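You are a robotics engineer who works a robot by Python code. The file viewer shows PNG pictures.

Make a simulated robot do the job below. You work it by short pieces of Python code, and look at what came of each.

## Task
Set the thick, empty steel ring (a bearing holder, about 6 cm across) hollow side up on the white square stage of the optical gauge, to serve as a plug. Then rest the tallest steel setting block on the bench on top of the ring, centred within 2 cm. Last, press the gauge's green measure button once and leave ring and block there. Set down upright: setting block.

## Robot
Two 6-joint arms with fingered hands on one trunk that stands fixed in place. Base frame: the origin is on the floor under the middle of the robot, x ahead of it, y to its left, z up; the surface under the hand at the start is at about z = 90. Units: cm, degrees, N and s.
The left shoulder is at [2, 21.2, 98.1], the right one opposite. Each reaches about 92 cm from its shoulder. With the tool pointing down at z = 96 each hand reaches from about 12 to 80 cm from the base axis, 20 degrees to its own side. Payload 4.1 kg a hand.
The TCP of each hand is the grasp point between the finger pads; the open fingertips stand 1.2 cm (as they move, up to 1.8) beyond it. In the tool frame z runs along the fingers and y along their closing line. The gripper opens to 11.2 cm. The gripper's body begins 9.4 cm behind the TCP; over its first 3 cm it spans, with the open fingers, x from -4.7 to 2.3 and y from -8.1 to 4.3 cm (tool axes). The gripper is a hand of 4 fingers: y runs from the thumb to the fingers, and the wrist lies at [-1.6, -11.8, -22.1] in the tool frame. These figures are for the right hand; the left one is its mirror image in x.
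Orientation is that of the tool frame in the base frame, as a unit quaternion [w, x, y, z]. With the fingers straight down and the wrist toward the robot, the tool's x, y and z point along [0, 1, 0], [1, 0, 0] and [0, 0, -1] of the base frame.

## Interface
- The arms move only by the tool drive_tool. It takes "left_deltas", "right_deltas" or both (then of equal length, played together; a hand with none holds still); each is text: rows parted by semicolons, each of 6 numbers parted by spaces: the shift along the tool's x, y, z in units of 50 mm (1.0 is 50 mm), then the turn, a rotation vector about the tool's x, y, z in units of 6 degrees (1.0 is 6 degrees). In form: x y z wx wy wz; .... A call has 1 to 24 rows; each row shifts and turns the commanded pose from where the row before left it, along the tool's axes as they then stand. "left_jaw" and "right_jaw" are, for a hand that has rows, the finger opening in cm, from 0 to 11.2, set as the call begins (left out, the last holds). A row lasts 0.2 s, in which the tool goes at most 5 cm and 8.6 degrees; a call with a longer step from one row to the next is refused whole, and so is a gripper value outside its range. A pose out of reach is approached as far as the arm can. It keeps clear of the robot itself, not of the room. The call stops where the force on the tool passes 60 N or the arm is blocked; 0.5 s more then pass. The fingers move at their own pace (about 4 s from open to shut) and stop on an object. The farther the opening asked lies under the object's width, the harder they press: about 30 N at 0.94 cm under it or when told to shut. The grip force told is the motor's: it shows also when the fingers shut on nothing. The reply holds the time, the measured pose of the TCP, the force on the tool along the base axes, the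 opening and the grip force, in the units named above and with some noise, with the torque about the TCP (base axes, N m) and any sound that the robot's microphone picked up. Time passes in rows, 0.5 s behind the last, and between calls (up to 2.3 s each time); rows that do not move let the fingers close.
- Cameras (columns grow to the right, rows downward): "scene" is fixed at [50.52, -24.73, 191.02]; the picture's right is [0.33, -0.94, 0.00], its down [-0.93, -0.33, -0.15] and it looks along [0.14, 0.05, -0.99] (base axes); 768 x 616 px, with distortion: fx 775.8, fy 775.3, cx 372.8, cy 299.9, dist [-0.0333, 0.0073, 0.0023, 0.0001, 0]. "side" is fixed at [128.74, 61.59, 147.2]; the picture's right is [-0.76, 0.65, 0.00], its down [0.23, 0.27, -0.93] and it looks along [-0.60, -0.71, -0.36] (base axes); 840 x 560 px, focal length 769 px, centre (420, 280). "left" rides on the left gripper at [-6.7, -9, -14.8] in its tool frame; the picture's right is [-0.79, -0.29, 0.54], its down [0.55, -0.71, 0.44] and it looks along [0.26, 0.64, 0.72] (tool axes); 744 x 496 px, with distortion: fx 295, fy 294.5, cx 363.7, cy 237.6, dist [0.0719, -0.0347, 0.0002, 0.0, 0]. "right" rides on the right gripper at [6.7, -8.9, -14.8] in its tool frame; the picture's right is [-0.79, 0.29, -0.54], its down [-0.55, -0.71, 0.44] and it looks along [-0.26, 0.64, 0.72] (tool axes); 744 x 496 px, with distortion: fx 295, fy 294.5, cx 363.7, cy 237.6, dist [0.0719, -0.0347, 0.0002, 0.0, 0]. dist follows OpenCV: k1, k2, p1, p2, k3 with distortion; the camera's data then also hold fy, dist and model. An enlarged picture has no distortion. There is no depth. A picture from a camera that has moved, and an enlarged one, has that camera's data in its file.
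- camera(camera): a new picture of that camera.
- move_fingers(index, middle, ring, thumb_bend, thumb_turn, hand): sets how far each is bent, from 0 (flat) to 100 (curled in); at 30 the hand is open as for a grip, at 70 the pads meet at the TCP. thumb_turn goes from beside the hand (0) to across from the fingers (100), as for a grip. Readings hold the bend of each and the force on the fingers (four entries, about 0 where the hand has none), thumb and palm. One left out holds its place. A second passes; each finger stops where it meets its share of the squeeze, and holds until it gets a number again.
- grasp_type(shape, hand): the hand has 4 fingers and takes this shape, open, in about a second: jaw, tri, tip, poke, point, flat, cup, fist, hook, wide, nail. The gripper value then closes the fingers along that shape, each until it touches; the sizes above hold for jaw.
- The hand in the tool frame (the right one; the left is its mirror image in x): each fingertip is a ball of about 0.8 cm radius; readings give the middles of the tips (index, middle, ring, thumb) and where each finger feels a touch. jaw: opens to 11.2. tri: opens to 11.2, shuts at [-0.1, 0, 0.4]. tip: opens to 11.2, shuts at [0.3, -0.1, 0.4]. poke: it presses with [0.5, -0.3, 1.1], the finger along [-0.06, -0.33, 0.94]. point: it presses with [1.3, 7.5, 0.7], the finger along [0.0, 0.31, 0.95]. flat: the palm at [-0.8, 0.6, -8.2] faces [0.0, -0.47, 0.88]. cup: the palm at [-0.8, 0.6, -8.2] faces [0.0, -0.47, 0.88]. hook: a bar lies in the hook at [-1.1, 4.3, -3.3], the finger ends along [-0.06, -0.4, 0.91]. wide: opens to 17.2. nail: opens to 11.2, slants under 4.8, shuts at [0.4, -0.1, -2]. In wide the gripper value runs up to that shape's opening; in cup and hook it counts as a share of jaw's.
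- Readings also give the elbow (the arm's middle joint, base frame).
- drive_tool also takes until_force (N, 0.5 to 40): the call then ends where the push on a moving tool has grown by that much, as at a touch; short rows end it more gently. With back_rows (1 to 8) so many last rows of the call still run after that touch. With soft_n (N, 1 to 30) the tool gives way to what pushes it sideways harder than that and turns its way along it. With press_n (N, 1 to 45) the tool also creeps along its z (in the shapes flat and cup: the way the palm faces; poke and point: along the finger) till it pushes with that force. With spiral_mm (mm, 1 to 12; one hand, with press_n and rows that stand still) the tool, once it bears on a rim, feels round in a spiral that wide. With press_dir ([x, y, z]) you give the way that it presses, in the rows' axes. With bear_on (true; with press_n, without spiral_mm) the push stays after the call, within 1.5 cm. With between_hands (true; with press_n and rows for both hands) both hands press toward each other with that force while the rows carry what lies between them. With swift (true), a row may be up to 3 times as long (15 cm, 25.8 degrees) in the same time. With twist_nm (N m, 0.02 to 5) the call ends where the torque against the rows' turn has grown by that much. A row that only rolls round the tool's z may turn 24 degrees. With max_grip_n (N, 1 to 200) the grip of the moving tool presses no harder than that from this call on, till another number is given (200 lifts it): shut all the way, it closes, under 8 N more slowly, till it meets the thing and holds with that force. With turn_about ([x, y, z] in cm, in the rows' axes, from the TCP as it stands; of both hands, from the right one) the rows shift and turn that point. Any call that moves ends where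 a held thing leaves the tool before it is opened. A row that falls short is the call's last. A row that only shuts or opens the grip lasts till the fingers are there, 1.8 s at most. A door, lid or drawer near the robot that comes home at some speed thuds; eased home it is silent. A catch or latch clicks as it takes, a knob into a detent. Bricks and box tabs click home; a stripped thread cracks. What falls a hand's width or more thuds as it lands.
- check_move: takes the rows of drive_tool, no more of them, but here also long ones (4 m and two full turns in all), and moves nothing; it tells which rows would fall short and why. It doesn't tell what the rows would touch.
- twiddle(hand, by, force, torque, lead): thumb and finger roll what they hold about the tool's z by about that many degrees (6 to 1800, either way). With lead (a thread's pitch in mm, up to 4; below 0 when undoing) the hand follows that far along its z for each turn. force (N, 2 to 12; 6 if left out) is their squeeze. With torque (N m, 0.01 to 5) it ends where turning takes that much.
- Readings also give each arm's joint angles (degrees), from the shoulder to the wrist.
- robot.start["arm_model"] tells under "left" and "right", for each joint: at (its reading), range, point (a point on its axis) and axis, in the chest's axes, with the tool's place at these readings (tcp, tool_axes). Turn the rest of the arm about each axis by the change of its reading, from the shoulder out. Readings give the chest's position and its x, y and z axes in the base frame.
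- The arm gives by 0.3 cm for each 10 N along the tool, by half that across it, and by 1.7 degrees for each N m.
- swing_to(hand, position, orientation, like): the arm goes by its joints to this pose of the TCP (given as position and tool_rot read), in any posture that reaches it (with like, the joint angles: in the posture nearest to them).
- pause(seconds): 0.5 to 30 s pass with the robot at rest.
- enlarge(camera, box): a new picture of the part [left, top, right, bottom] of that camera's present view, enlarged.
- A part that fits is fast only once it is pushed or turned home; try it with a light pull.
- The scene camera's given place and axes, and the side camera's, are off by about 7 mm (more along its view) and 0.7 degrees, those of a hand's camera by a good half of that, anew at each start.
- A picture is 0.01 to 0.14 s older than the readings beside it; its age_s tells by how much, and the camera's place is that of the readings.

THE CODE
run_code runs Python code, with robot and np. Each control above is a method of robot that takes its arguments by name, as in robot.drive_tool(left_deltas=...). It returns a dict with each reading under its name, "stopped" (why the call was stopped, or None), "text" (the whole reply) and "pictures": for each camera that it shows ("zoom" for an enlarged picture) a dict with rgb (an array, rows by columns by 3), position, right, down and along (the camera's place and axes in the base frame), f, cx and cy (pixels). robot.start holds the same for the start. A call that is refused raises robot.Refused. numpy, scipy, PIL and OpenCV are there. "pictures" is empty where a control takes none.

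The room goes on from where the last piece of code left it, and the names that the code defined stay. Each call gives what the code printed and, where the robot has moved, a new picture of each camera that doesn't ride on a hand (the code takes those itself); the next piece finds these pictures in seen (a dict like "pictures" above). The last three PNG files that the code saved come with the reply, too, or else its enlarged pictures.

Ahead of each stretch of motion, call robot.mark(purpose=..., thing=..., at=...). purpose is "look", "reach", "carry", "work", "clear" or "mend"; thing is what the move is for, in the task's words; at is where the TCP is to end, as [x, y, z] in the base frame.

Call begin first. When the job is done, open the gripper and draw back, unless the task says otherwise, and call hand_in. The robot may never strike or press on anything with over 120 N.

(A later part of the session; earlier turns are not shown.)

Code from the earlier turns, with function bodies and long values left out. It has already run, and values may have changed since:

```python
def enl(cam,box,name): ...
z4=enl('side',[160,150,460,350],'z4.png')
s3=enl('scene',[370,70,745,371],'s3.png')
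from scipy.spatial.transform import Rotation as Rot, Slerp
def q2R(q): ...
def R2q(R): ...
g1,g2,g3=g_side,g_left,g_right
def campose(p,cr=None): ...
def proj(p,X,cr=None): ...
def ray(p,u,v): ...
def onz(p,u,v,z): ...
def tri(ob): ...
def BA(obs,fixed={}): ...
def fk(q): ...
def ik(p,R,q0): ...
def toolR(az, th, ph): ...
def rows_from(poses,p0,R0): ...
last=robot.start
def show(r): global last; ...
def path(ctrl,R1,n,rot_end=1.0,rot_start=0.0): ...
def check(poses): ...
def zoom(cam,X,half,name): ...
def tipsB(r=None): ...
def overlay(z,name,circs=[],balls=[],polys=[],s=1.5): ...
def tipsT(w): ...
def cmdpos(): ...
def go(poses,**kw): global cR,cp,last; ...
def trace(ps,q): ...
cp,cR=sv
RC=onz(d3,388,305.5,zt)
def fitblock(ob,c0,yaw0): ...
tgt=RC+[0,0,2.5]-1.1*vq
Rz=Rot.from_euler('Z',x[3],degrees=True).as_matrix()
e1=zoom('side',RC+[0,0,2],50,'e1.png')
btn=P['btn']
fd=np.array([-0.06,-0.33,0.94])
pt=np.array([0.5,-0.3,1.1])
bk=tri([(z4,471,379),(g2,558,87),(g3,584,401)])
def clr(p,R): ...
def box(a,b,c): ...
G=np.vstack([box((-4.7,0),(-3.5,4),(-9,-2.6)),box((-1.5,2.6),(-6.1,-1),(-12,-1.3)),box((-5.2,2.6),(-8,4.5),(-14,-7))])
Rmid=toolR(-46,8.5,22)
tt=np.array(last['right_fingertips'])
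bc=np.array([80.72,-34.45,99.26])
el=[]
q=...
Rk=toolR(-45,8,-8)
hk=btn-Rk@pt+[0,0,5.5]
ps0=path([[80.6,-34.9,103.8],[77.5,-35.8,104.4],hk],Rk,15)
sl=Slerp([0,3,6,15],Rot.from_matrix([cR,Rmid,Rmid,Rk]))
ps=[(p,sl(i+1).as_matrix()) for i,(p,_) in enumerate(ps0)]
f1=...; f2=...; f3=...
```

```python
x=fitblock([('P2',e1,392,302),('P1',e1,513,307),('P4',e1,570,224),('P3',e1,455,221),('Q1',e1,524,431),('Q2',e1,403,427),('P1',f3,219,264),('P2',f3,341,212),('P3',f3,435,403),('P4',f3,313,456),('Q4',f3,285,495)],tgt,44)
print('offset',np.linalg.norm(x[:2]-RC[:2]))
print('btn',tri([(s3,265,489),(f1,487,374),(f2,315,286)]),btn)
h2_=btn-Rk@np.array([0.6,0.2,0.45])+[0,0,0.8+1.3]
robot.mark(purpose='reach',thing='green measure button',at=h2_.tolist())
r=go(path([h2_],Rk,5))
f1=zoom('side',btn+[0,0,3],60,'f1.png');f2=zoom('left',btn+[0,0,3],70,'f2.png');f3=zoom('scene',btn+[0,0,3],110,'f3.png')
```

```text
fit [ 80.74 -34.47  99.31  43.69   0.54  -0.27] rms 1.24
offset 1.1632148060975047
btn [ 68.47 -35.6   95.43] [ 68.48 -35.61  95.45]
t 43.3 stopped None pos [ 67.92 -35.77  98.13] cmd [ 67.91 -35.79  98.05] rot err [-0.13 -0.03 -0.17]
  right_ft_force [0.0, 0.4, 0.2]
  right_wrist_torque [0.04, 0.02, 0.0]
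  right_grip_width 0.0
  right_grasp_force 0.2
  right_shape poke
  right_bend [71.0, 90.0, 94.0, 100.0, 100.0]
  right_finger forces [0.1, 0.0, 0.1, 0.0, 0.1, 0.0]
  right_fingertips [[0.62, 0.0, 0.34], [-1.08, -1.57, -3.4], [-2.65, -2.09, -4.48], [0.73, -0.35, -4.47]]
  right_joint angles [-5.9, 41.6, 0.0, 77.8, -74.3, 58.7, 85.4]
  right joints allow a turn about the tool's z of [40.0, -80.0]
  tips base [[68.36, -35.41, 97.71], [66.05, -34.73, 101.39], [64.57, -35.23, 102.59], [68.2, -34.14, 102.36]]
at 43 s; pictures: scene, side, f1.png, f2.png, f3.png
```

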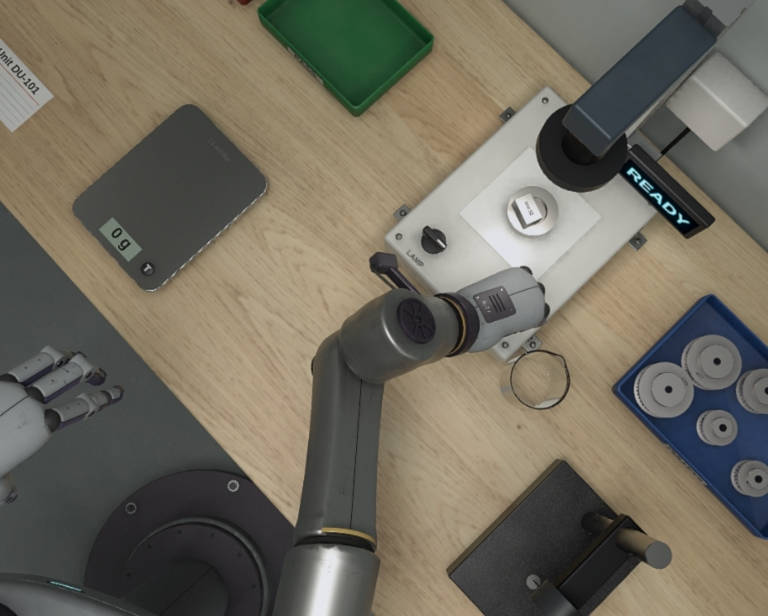

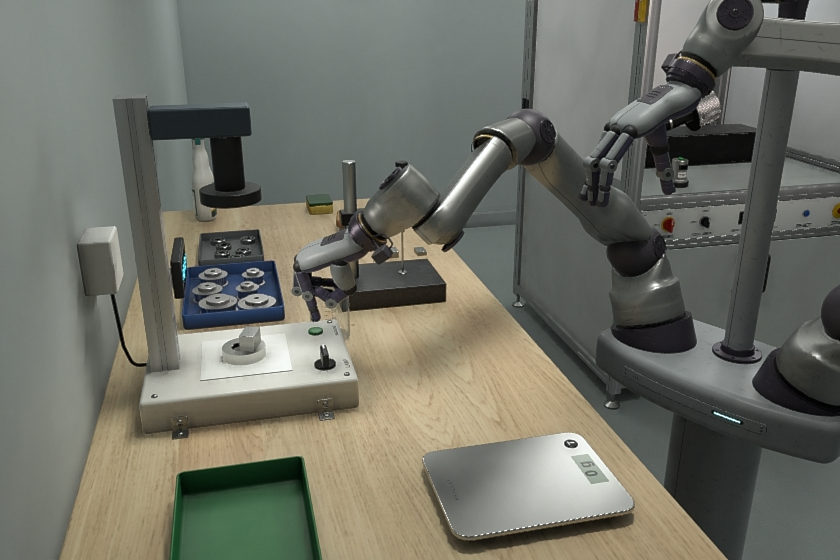

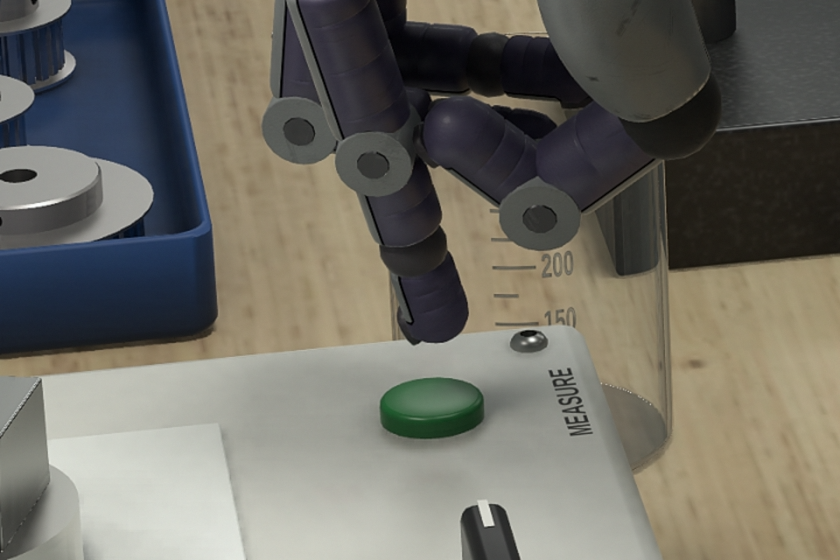

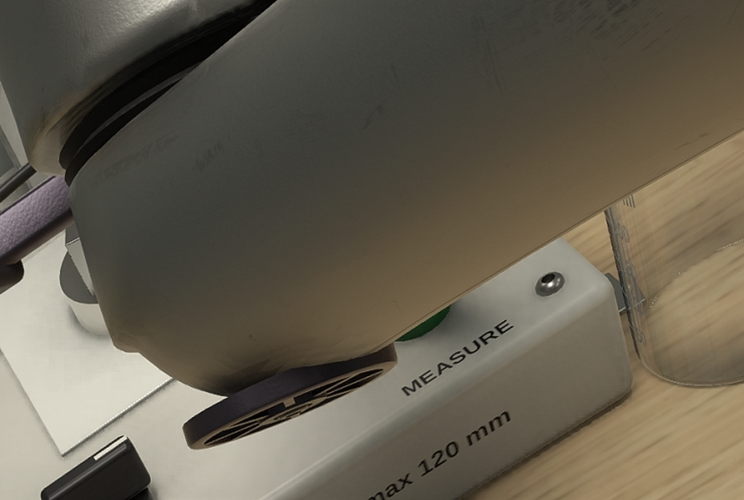

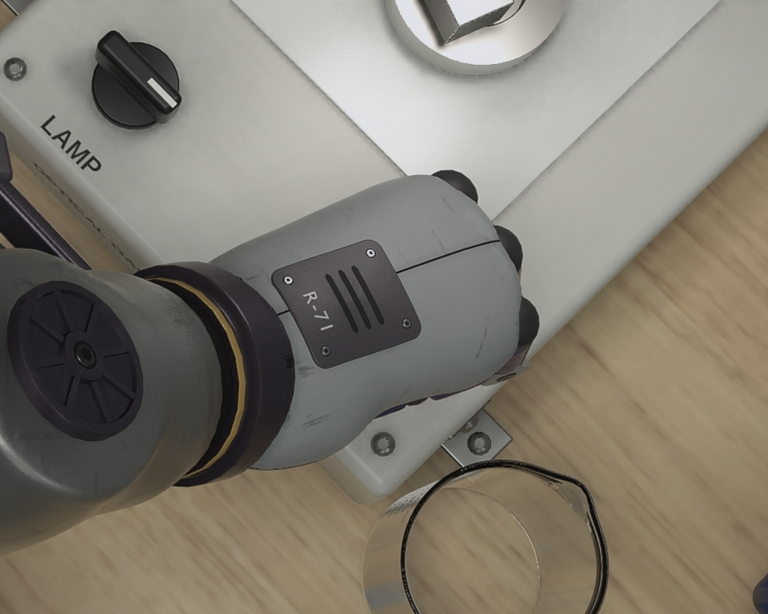

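```python
xy=cp[:2]+[0.08,-0.12]
zs=[97.6,97.15,96.8,96.55,96.35,96.15,95.95,95.75,95.55,95.35]
ps=[(np.r_[xy,z],Rk) for z in zs]+[(np.r_[xy,95.35+d],Rk) for d in (0.8,1.9,3.0)]
robot.mark(purpose='work',thing='green measure button',at=[float(xy[0]),float(xy[1]),96.1])
r=go(ps,until_force=9,back_rows=3)
print([l for l in r['text'].split('\n') if not l.startswith(('left','right_'))])
f1=zoom('side',btn+[5,0,3],90,'f1.png');f3=enl('scene',[480,120,730,320],'f3.png')
```

```text
t 46.5 stopped None pos [ 67.86 -36.05  99.4 ] cmd [ 67.99 -35.91  98.35] rot err [0.23 0.05 0.33]
  right_ft_force [-0.2, 0.4, -0.1]
  right_wrist_torque [-0.01, -0.02, 0.0]
  right_grip_width 0.0
  right_grasp_force 0.1
  right_shape poke
  right_bend [71.0, 90.0, 94.0, 100.0, 100.0]
  right_finger forces [0.0, 0.0, 0.0, 0.0, 0.1, 0.0]
  right_fingertips [[0.6, 0.03, 0.38], [-1.08, -1.57, -3.4], [-2.65, -2.09, -4.48], [0.73, -0.35, -4.47]]
  right_joint angles [-6.3, 41.0, 0.0, 76.0, -72.5, 59.4, 82.4]
  right joints allow a turn about the tool's z of [40.0, -80.0]
  a touch in row 9; it went on from row 11 
  heard click
  tips base [[68.31, -35.73, 98.95], [65.99, -35.05, 102.67], [64.51, -35.57, 103.87], [68.13, -34.44, 103.64]]
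['time: 46.5', "right joints allow a turn about the tool's z of: [40.0, -80.0]", 'a touch in row 9; it went on from row 11', 'chest position: [0.07, -0.1, 98.15]', 'chest axes: [[1.0, 0.0, 0.0], [0.0, 1.0, 0.0], [0.0, 0.0, 1.0]]', 'heard: click']
f3.png (614, 768, 3) {'position': array([ 50.52, -24.73, 191.02]), 'right': array([ 0.33, -0.94,  0.  ]), 'down': array([-0.93, -0.33, -0.15]), 'along': array([ 0.14,  0.05, -0.99]), 'f': 2352.3, 'cx': -325.4, 'cy': 552.9, 'age_s': 0.112}
at 47 s; pictures: scene, side, f1.png, f3.png
```

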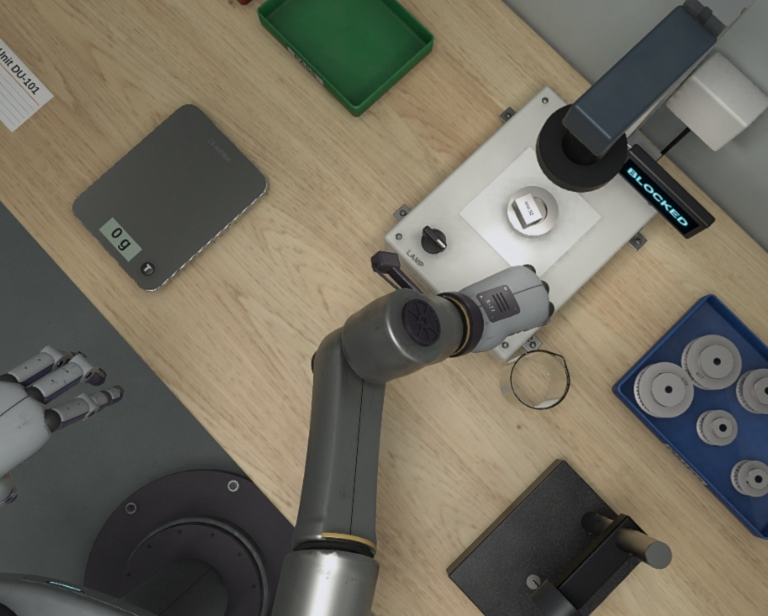

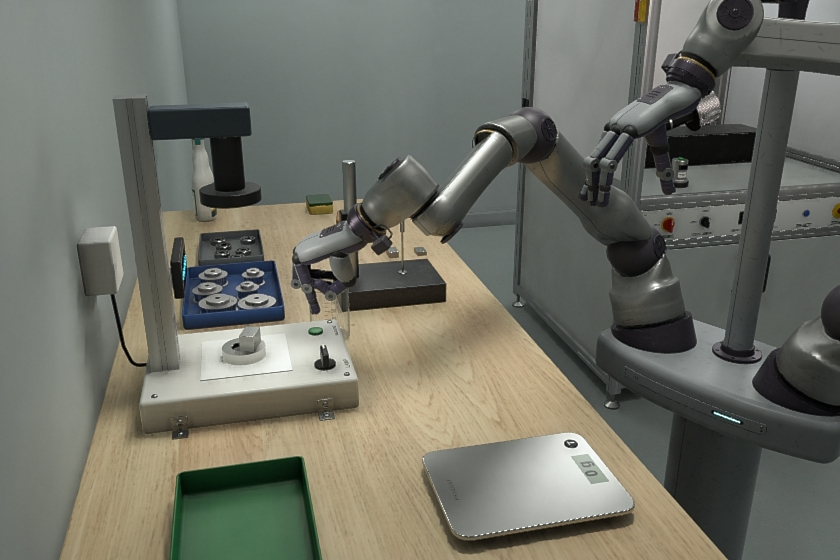

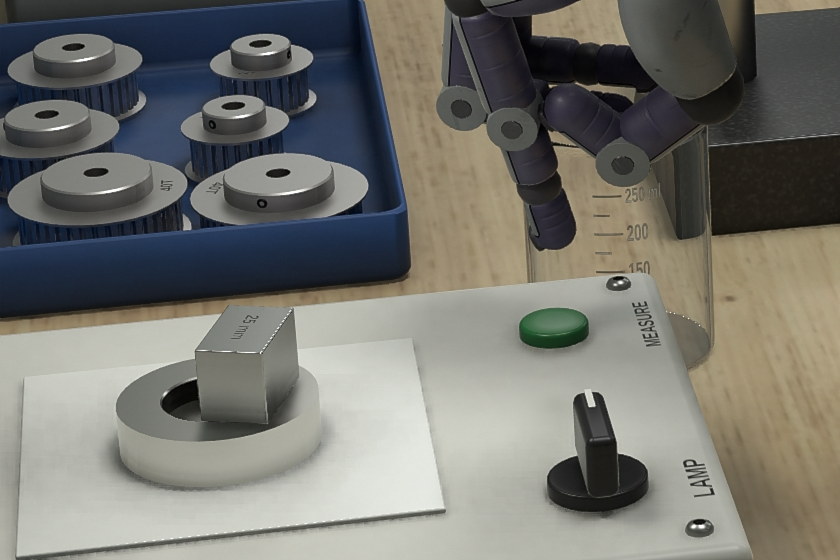

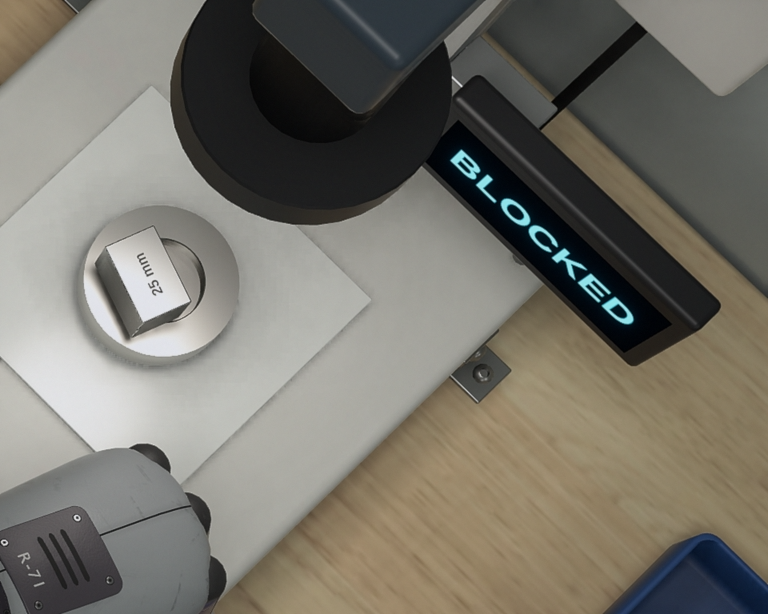

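```python
cp=cmdpos();print(cp)
back=np.array([52.0,-29.0,112.0])
ps=path([[67,-35.6,106],back],toolR(-35,5,0),11,rot_start=0.2)
if check(ps):
    robot.mark(purpose='clear',thing='green measure button',at=back.tolist())
    r=go(ps)
    f2=enl('scene',[480,120,730,320],'f2.png')
    r=robot.pause(seconds=2);print(r['text'].split('\n')[-1])
f1=zoom('side',btn+[5,0,3],130,'f1.png');f3=enl('scene',[380,80,730,360],'f3.png')
```

```text
[ 68.02 -35.9   99.4 ]
every row is in reach
right fingertips at the last pose, as now bent (base frame): [[52.4, -28.5, 111.7], [49.9, -28.9, 115.2], [48.4, -29.8, 116.3], [51.8, -28.0, 116.4]]
t 49.2 stopped None pos [ 51.97 -28.99 111.96] cmd [ 52. -29. 112.] rot err [-0.34  0.09 -0.19]
  right_ft_force [0.3, -0.5, 0.4]
  right_wrist_torque [0.04, -0.02, 0.04]
  right_grip_width 0.0
  right_grasp_force 0.1
  right_shape poke
  right_bend [71.0, 90.0, 94.0, 100.0, 100.0]
  right_finger forces [0.0, 0.0, 0.0, 0.1, 0.0, 0.1]
  right_fingertips [[0.6, 0.03, 0.38], [-1.08, -1.57, -3.4], [-2.65, -2.09, -4.48], [0.73, -0.35, -4.47]]
  right_joint angles [-20.1, 9.6, 0.0, 104.0, -62.6, 59.9, 79.3]
  right joints allow a turn about the tool's z of [80.0, -130.0]
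  tips base [[52.37, -28.54, 111.58], [49.83, -28.78, 115.21], [48.43, -29.71, 116.25], [51.79, -27.94, 116.38]]
f2.png (614, 768, 3) {'position': array([ 50.52, -24.73, 191.02]), 'right': array([ 0.33, -0.94,  0.  ]), 'down': array([-0.93, -0.33, -0.15]), 'along': array([ 0.14,  0.05, -0.99]), 'f': 2352.3, 'cx': -325.4, 'cy': 552.9, 'age_s': 0.119}
chest axes: [[1.0, 0.0, 0.0], [0.0, 1.0, 0.0], [0.0, 0.0, 1.0]]
f3.png (614, 768, 3) {'position': array([ 50.52, -24.73, 191.02]), 'right': array([ 0.33, -0.94,  0.  ]), 'down': array([-0.93, -0.33, -0.15]), 'along': array([ 0.14,  0.05, -0.99]), 'f': 1683.9, 'cx': -15.6, 'cy': 483.7, 'age_s': 0.112}
at 51 s; pictures: scene, side, f2.png, f1.png, f3.png
```

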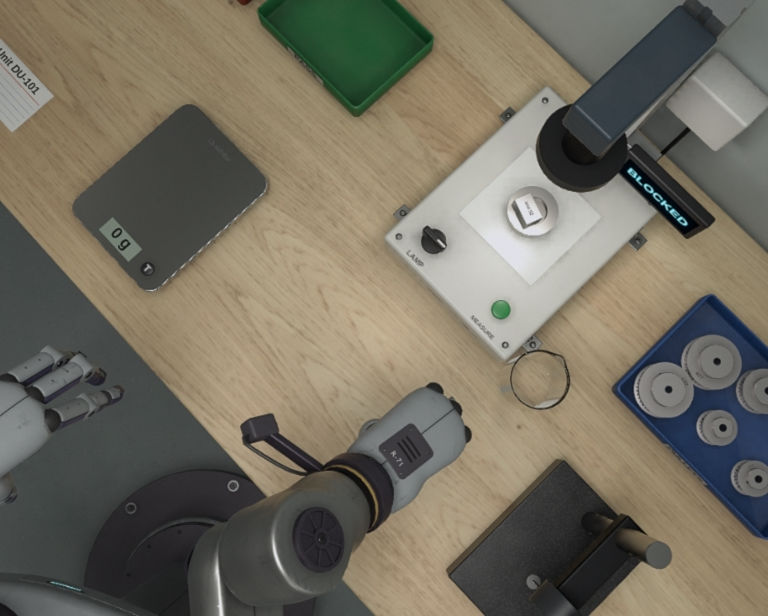

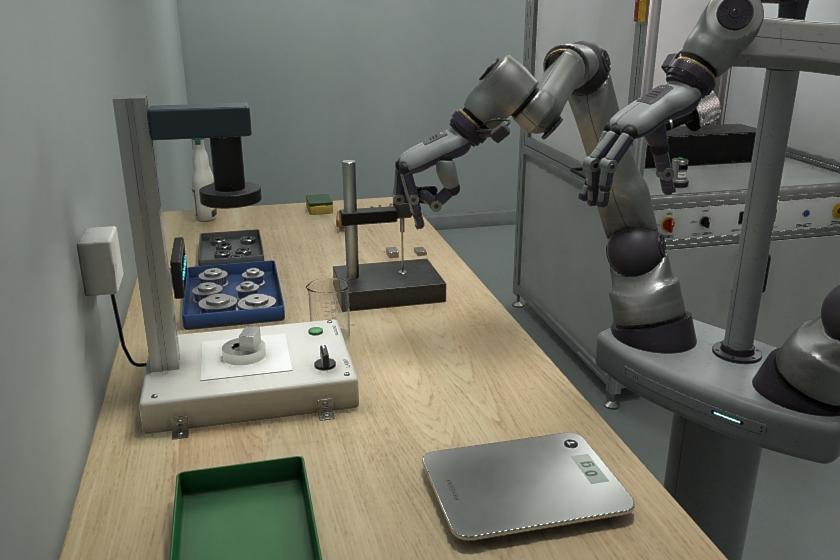

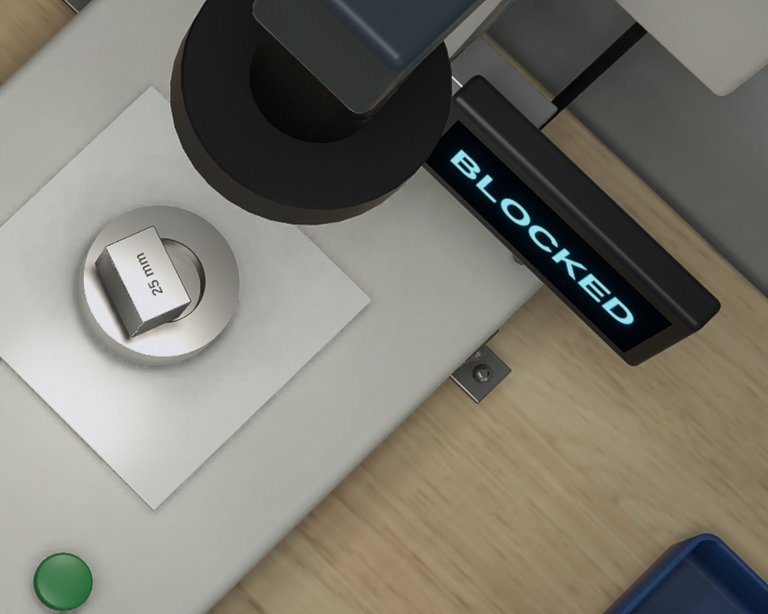

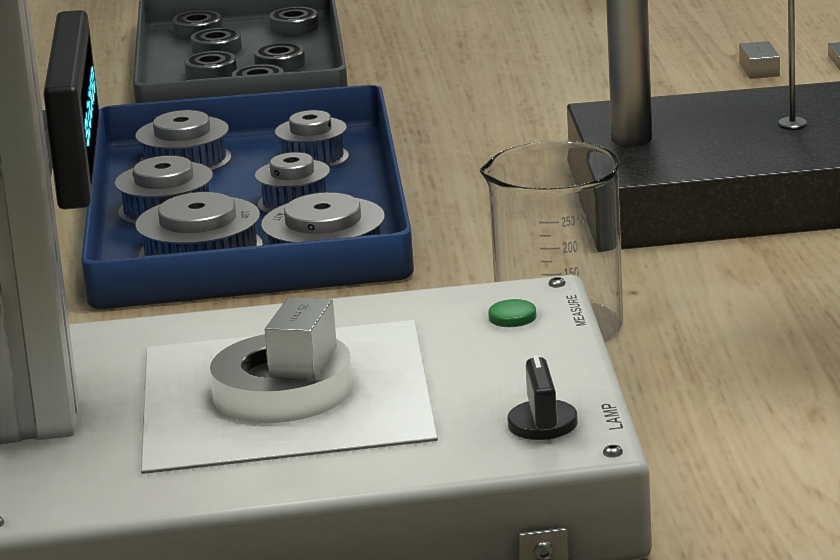

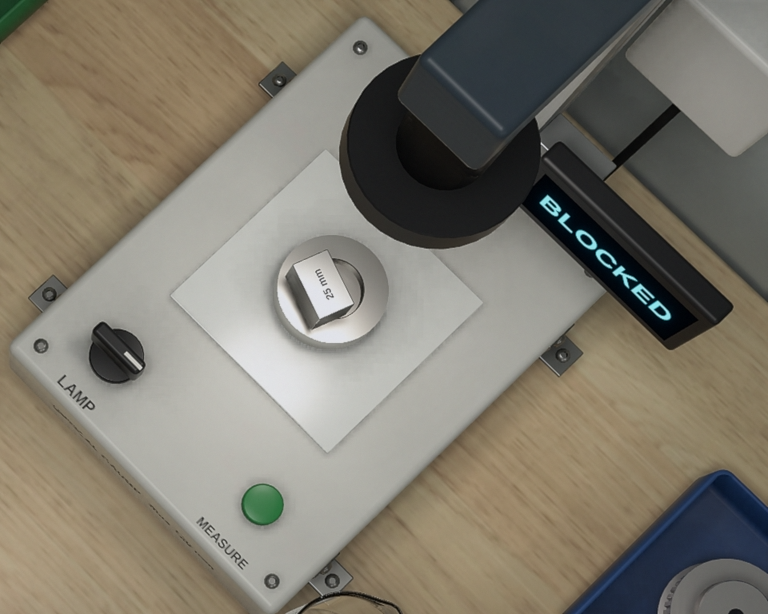

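```python
robot.mark(purpose='clear',thing='green measure button',at=back.tolist())
r=robot.grasp_type(shape='jaw',hand='right');show(r)
f3=zoom('scene',RC+[0,0,2],50,'f3.png')
```

```text
t 52.1 stopped None pos [ 52.   -29.01 111.95] cmd [ 52. -29. 112.] rot err [-0.29  0.25 -0.19]
  right_ft_force [-0.2, -0.4, -0.4]
  right_wrist_torque [0.0, 0.03, 0.0]
  right_grip_width 10.56
  right_grasp_force 0.1
  right_shape jaw
  right_bend [31.0, 32.0, 37.0, 34.0, 98.0]
  right_finger forces [0.0, 0.0, 0.0, 0.0, 0.0, 0.0]
  right_fingertips [[1.2, 6.21, 0.42], [-1.13, 6.08, 0.52], [-3.39, 5.41, 0.22], [0.07, -6.14, 0.34]]
  right_joint angles [-20.0, 9.7, 0.0, 103.9, -62.5, 59.9, 79.2]
  tips base [[57.78, -31.62, 112.06], [56.34, -33.45, 111.97], [54.47, -34.9, 112.22], [47.06, -25.45, 111.08]]
at 52 s; pictures: scene, side, f3.png
```

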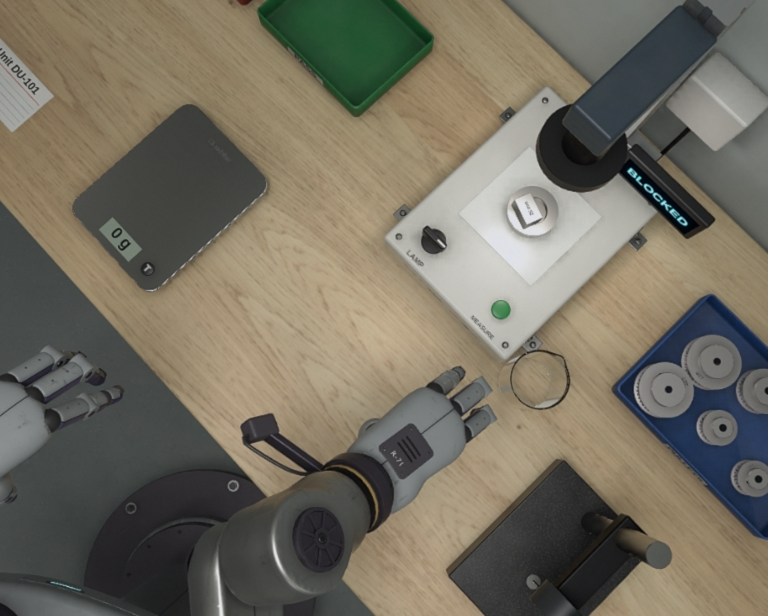

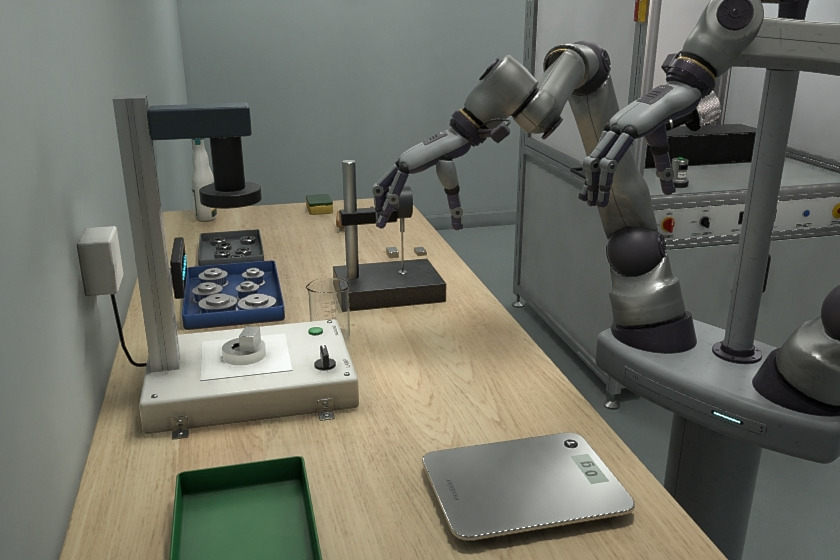

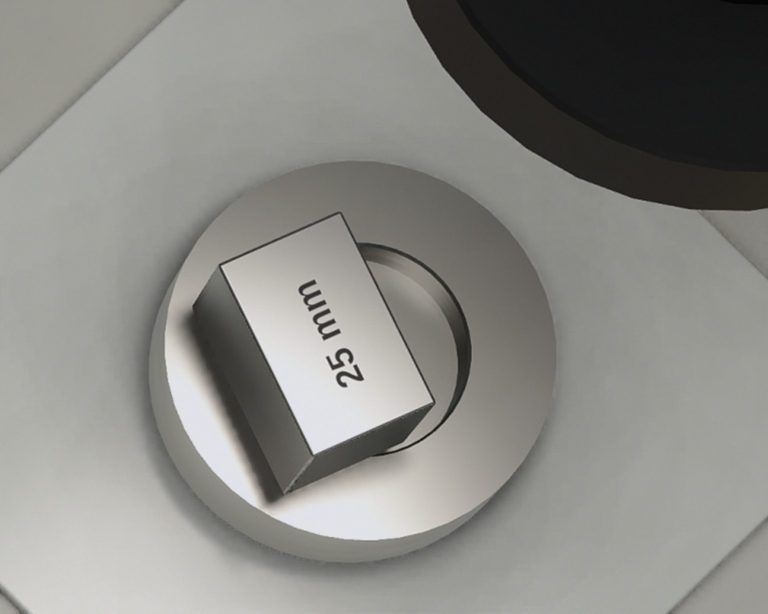

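Request:
hand_in()

```text
Handed in.
```

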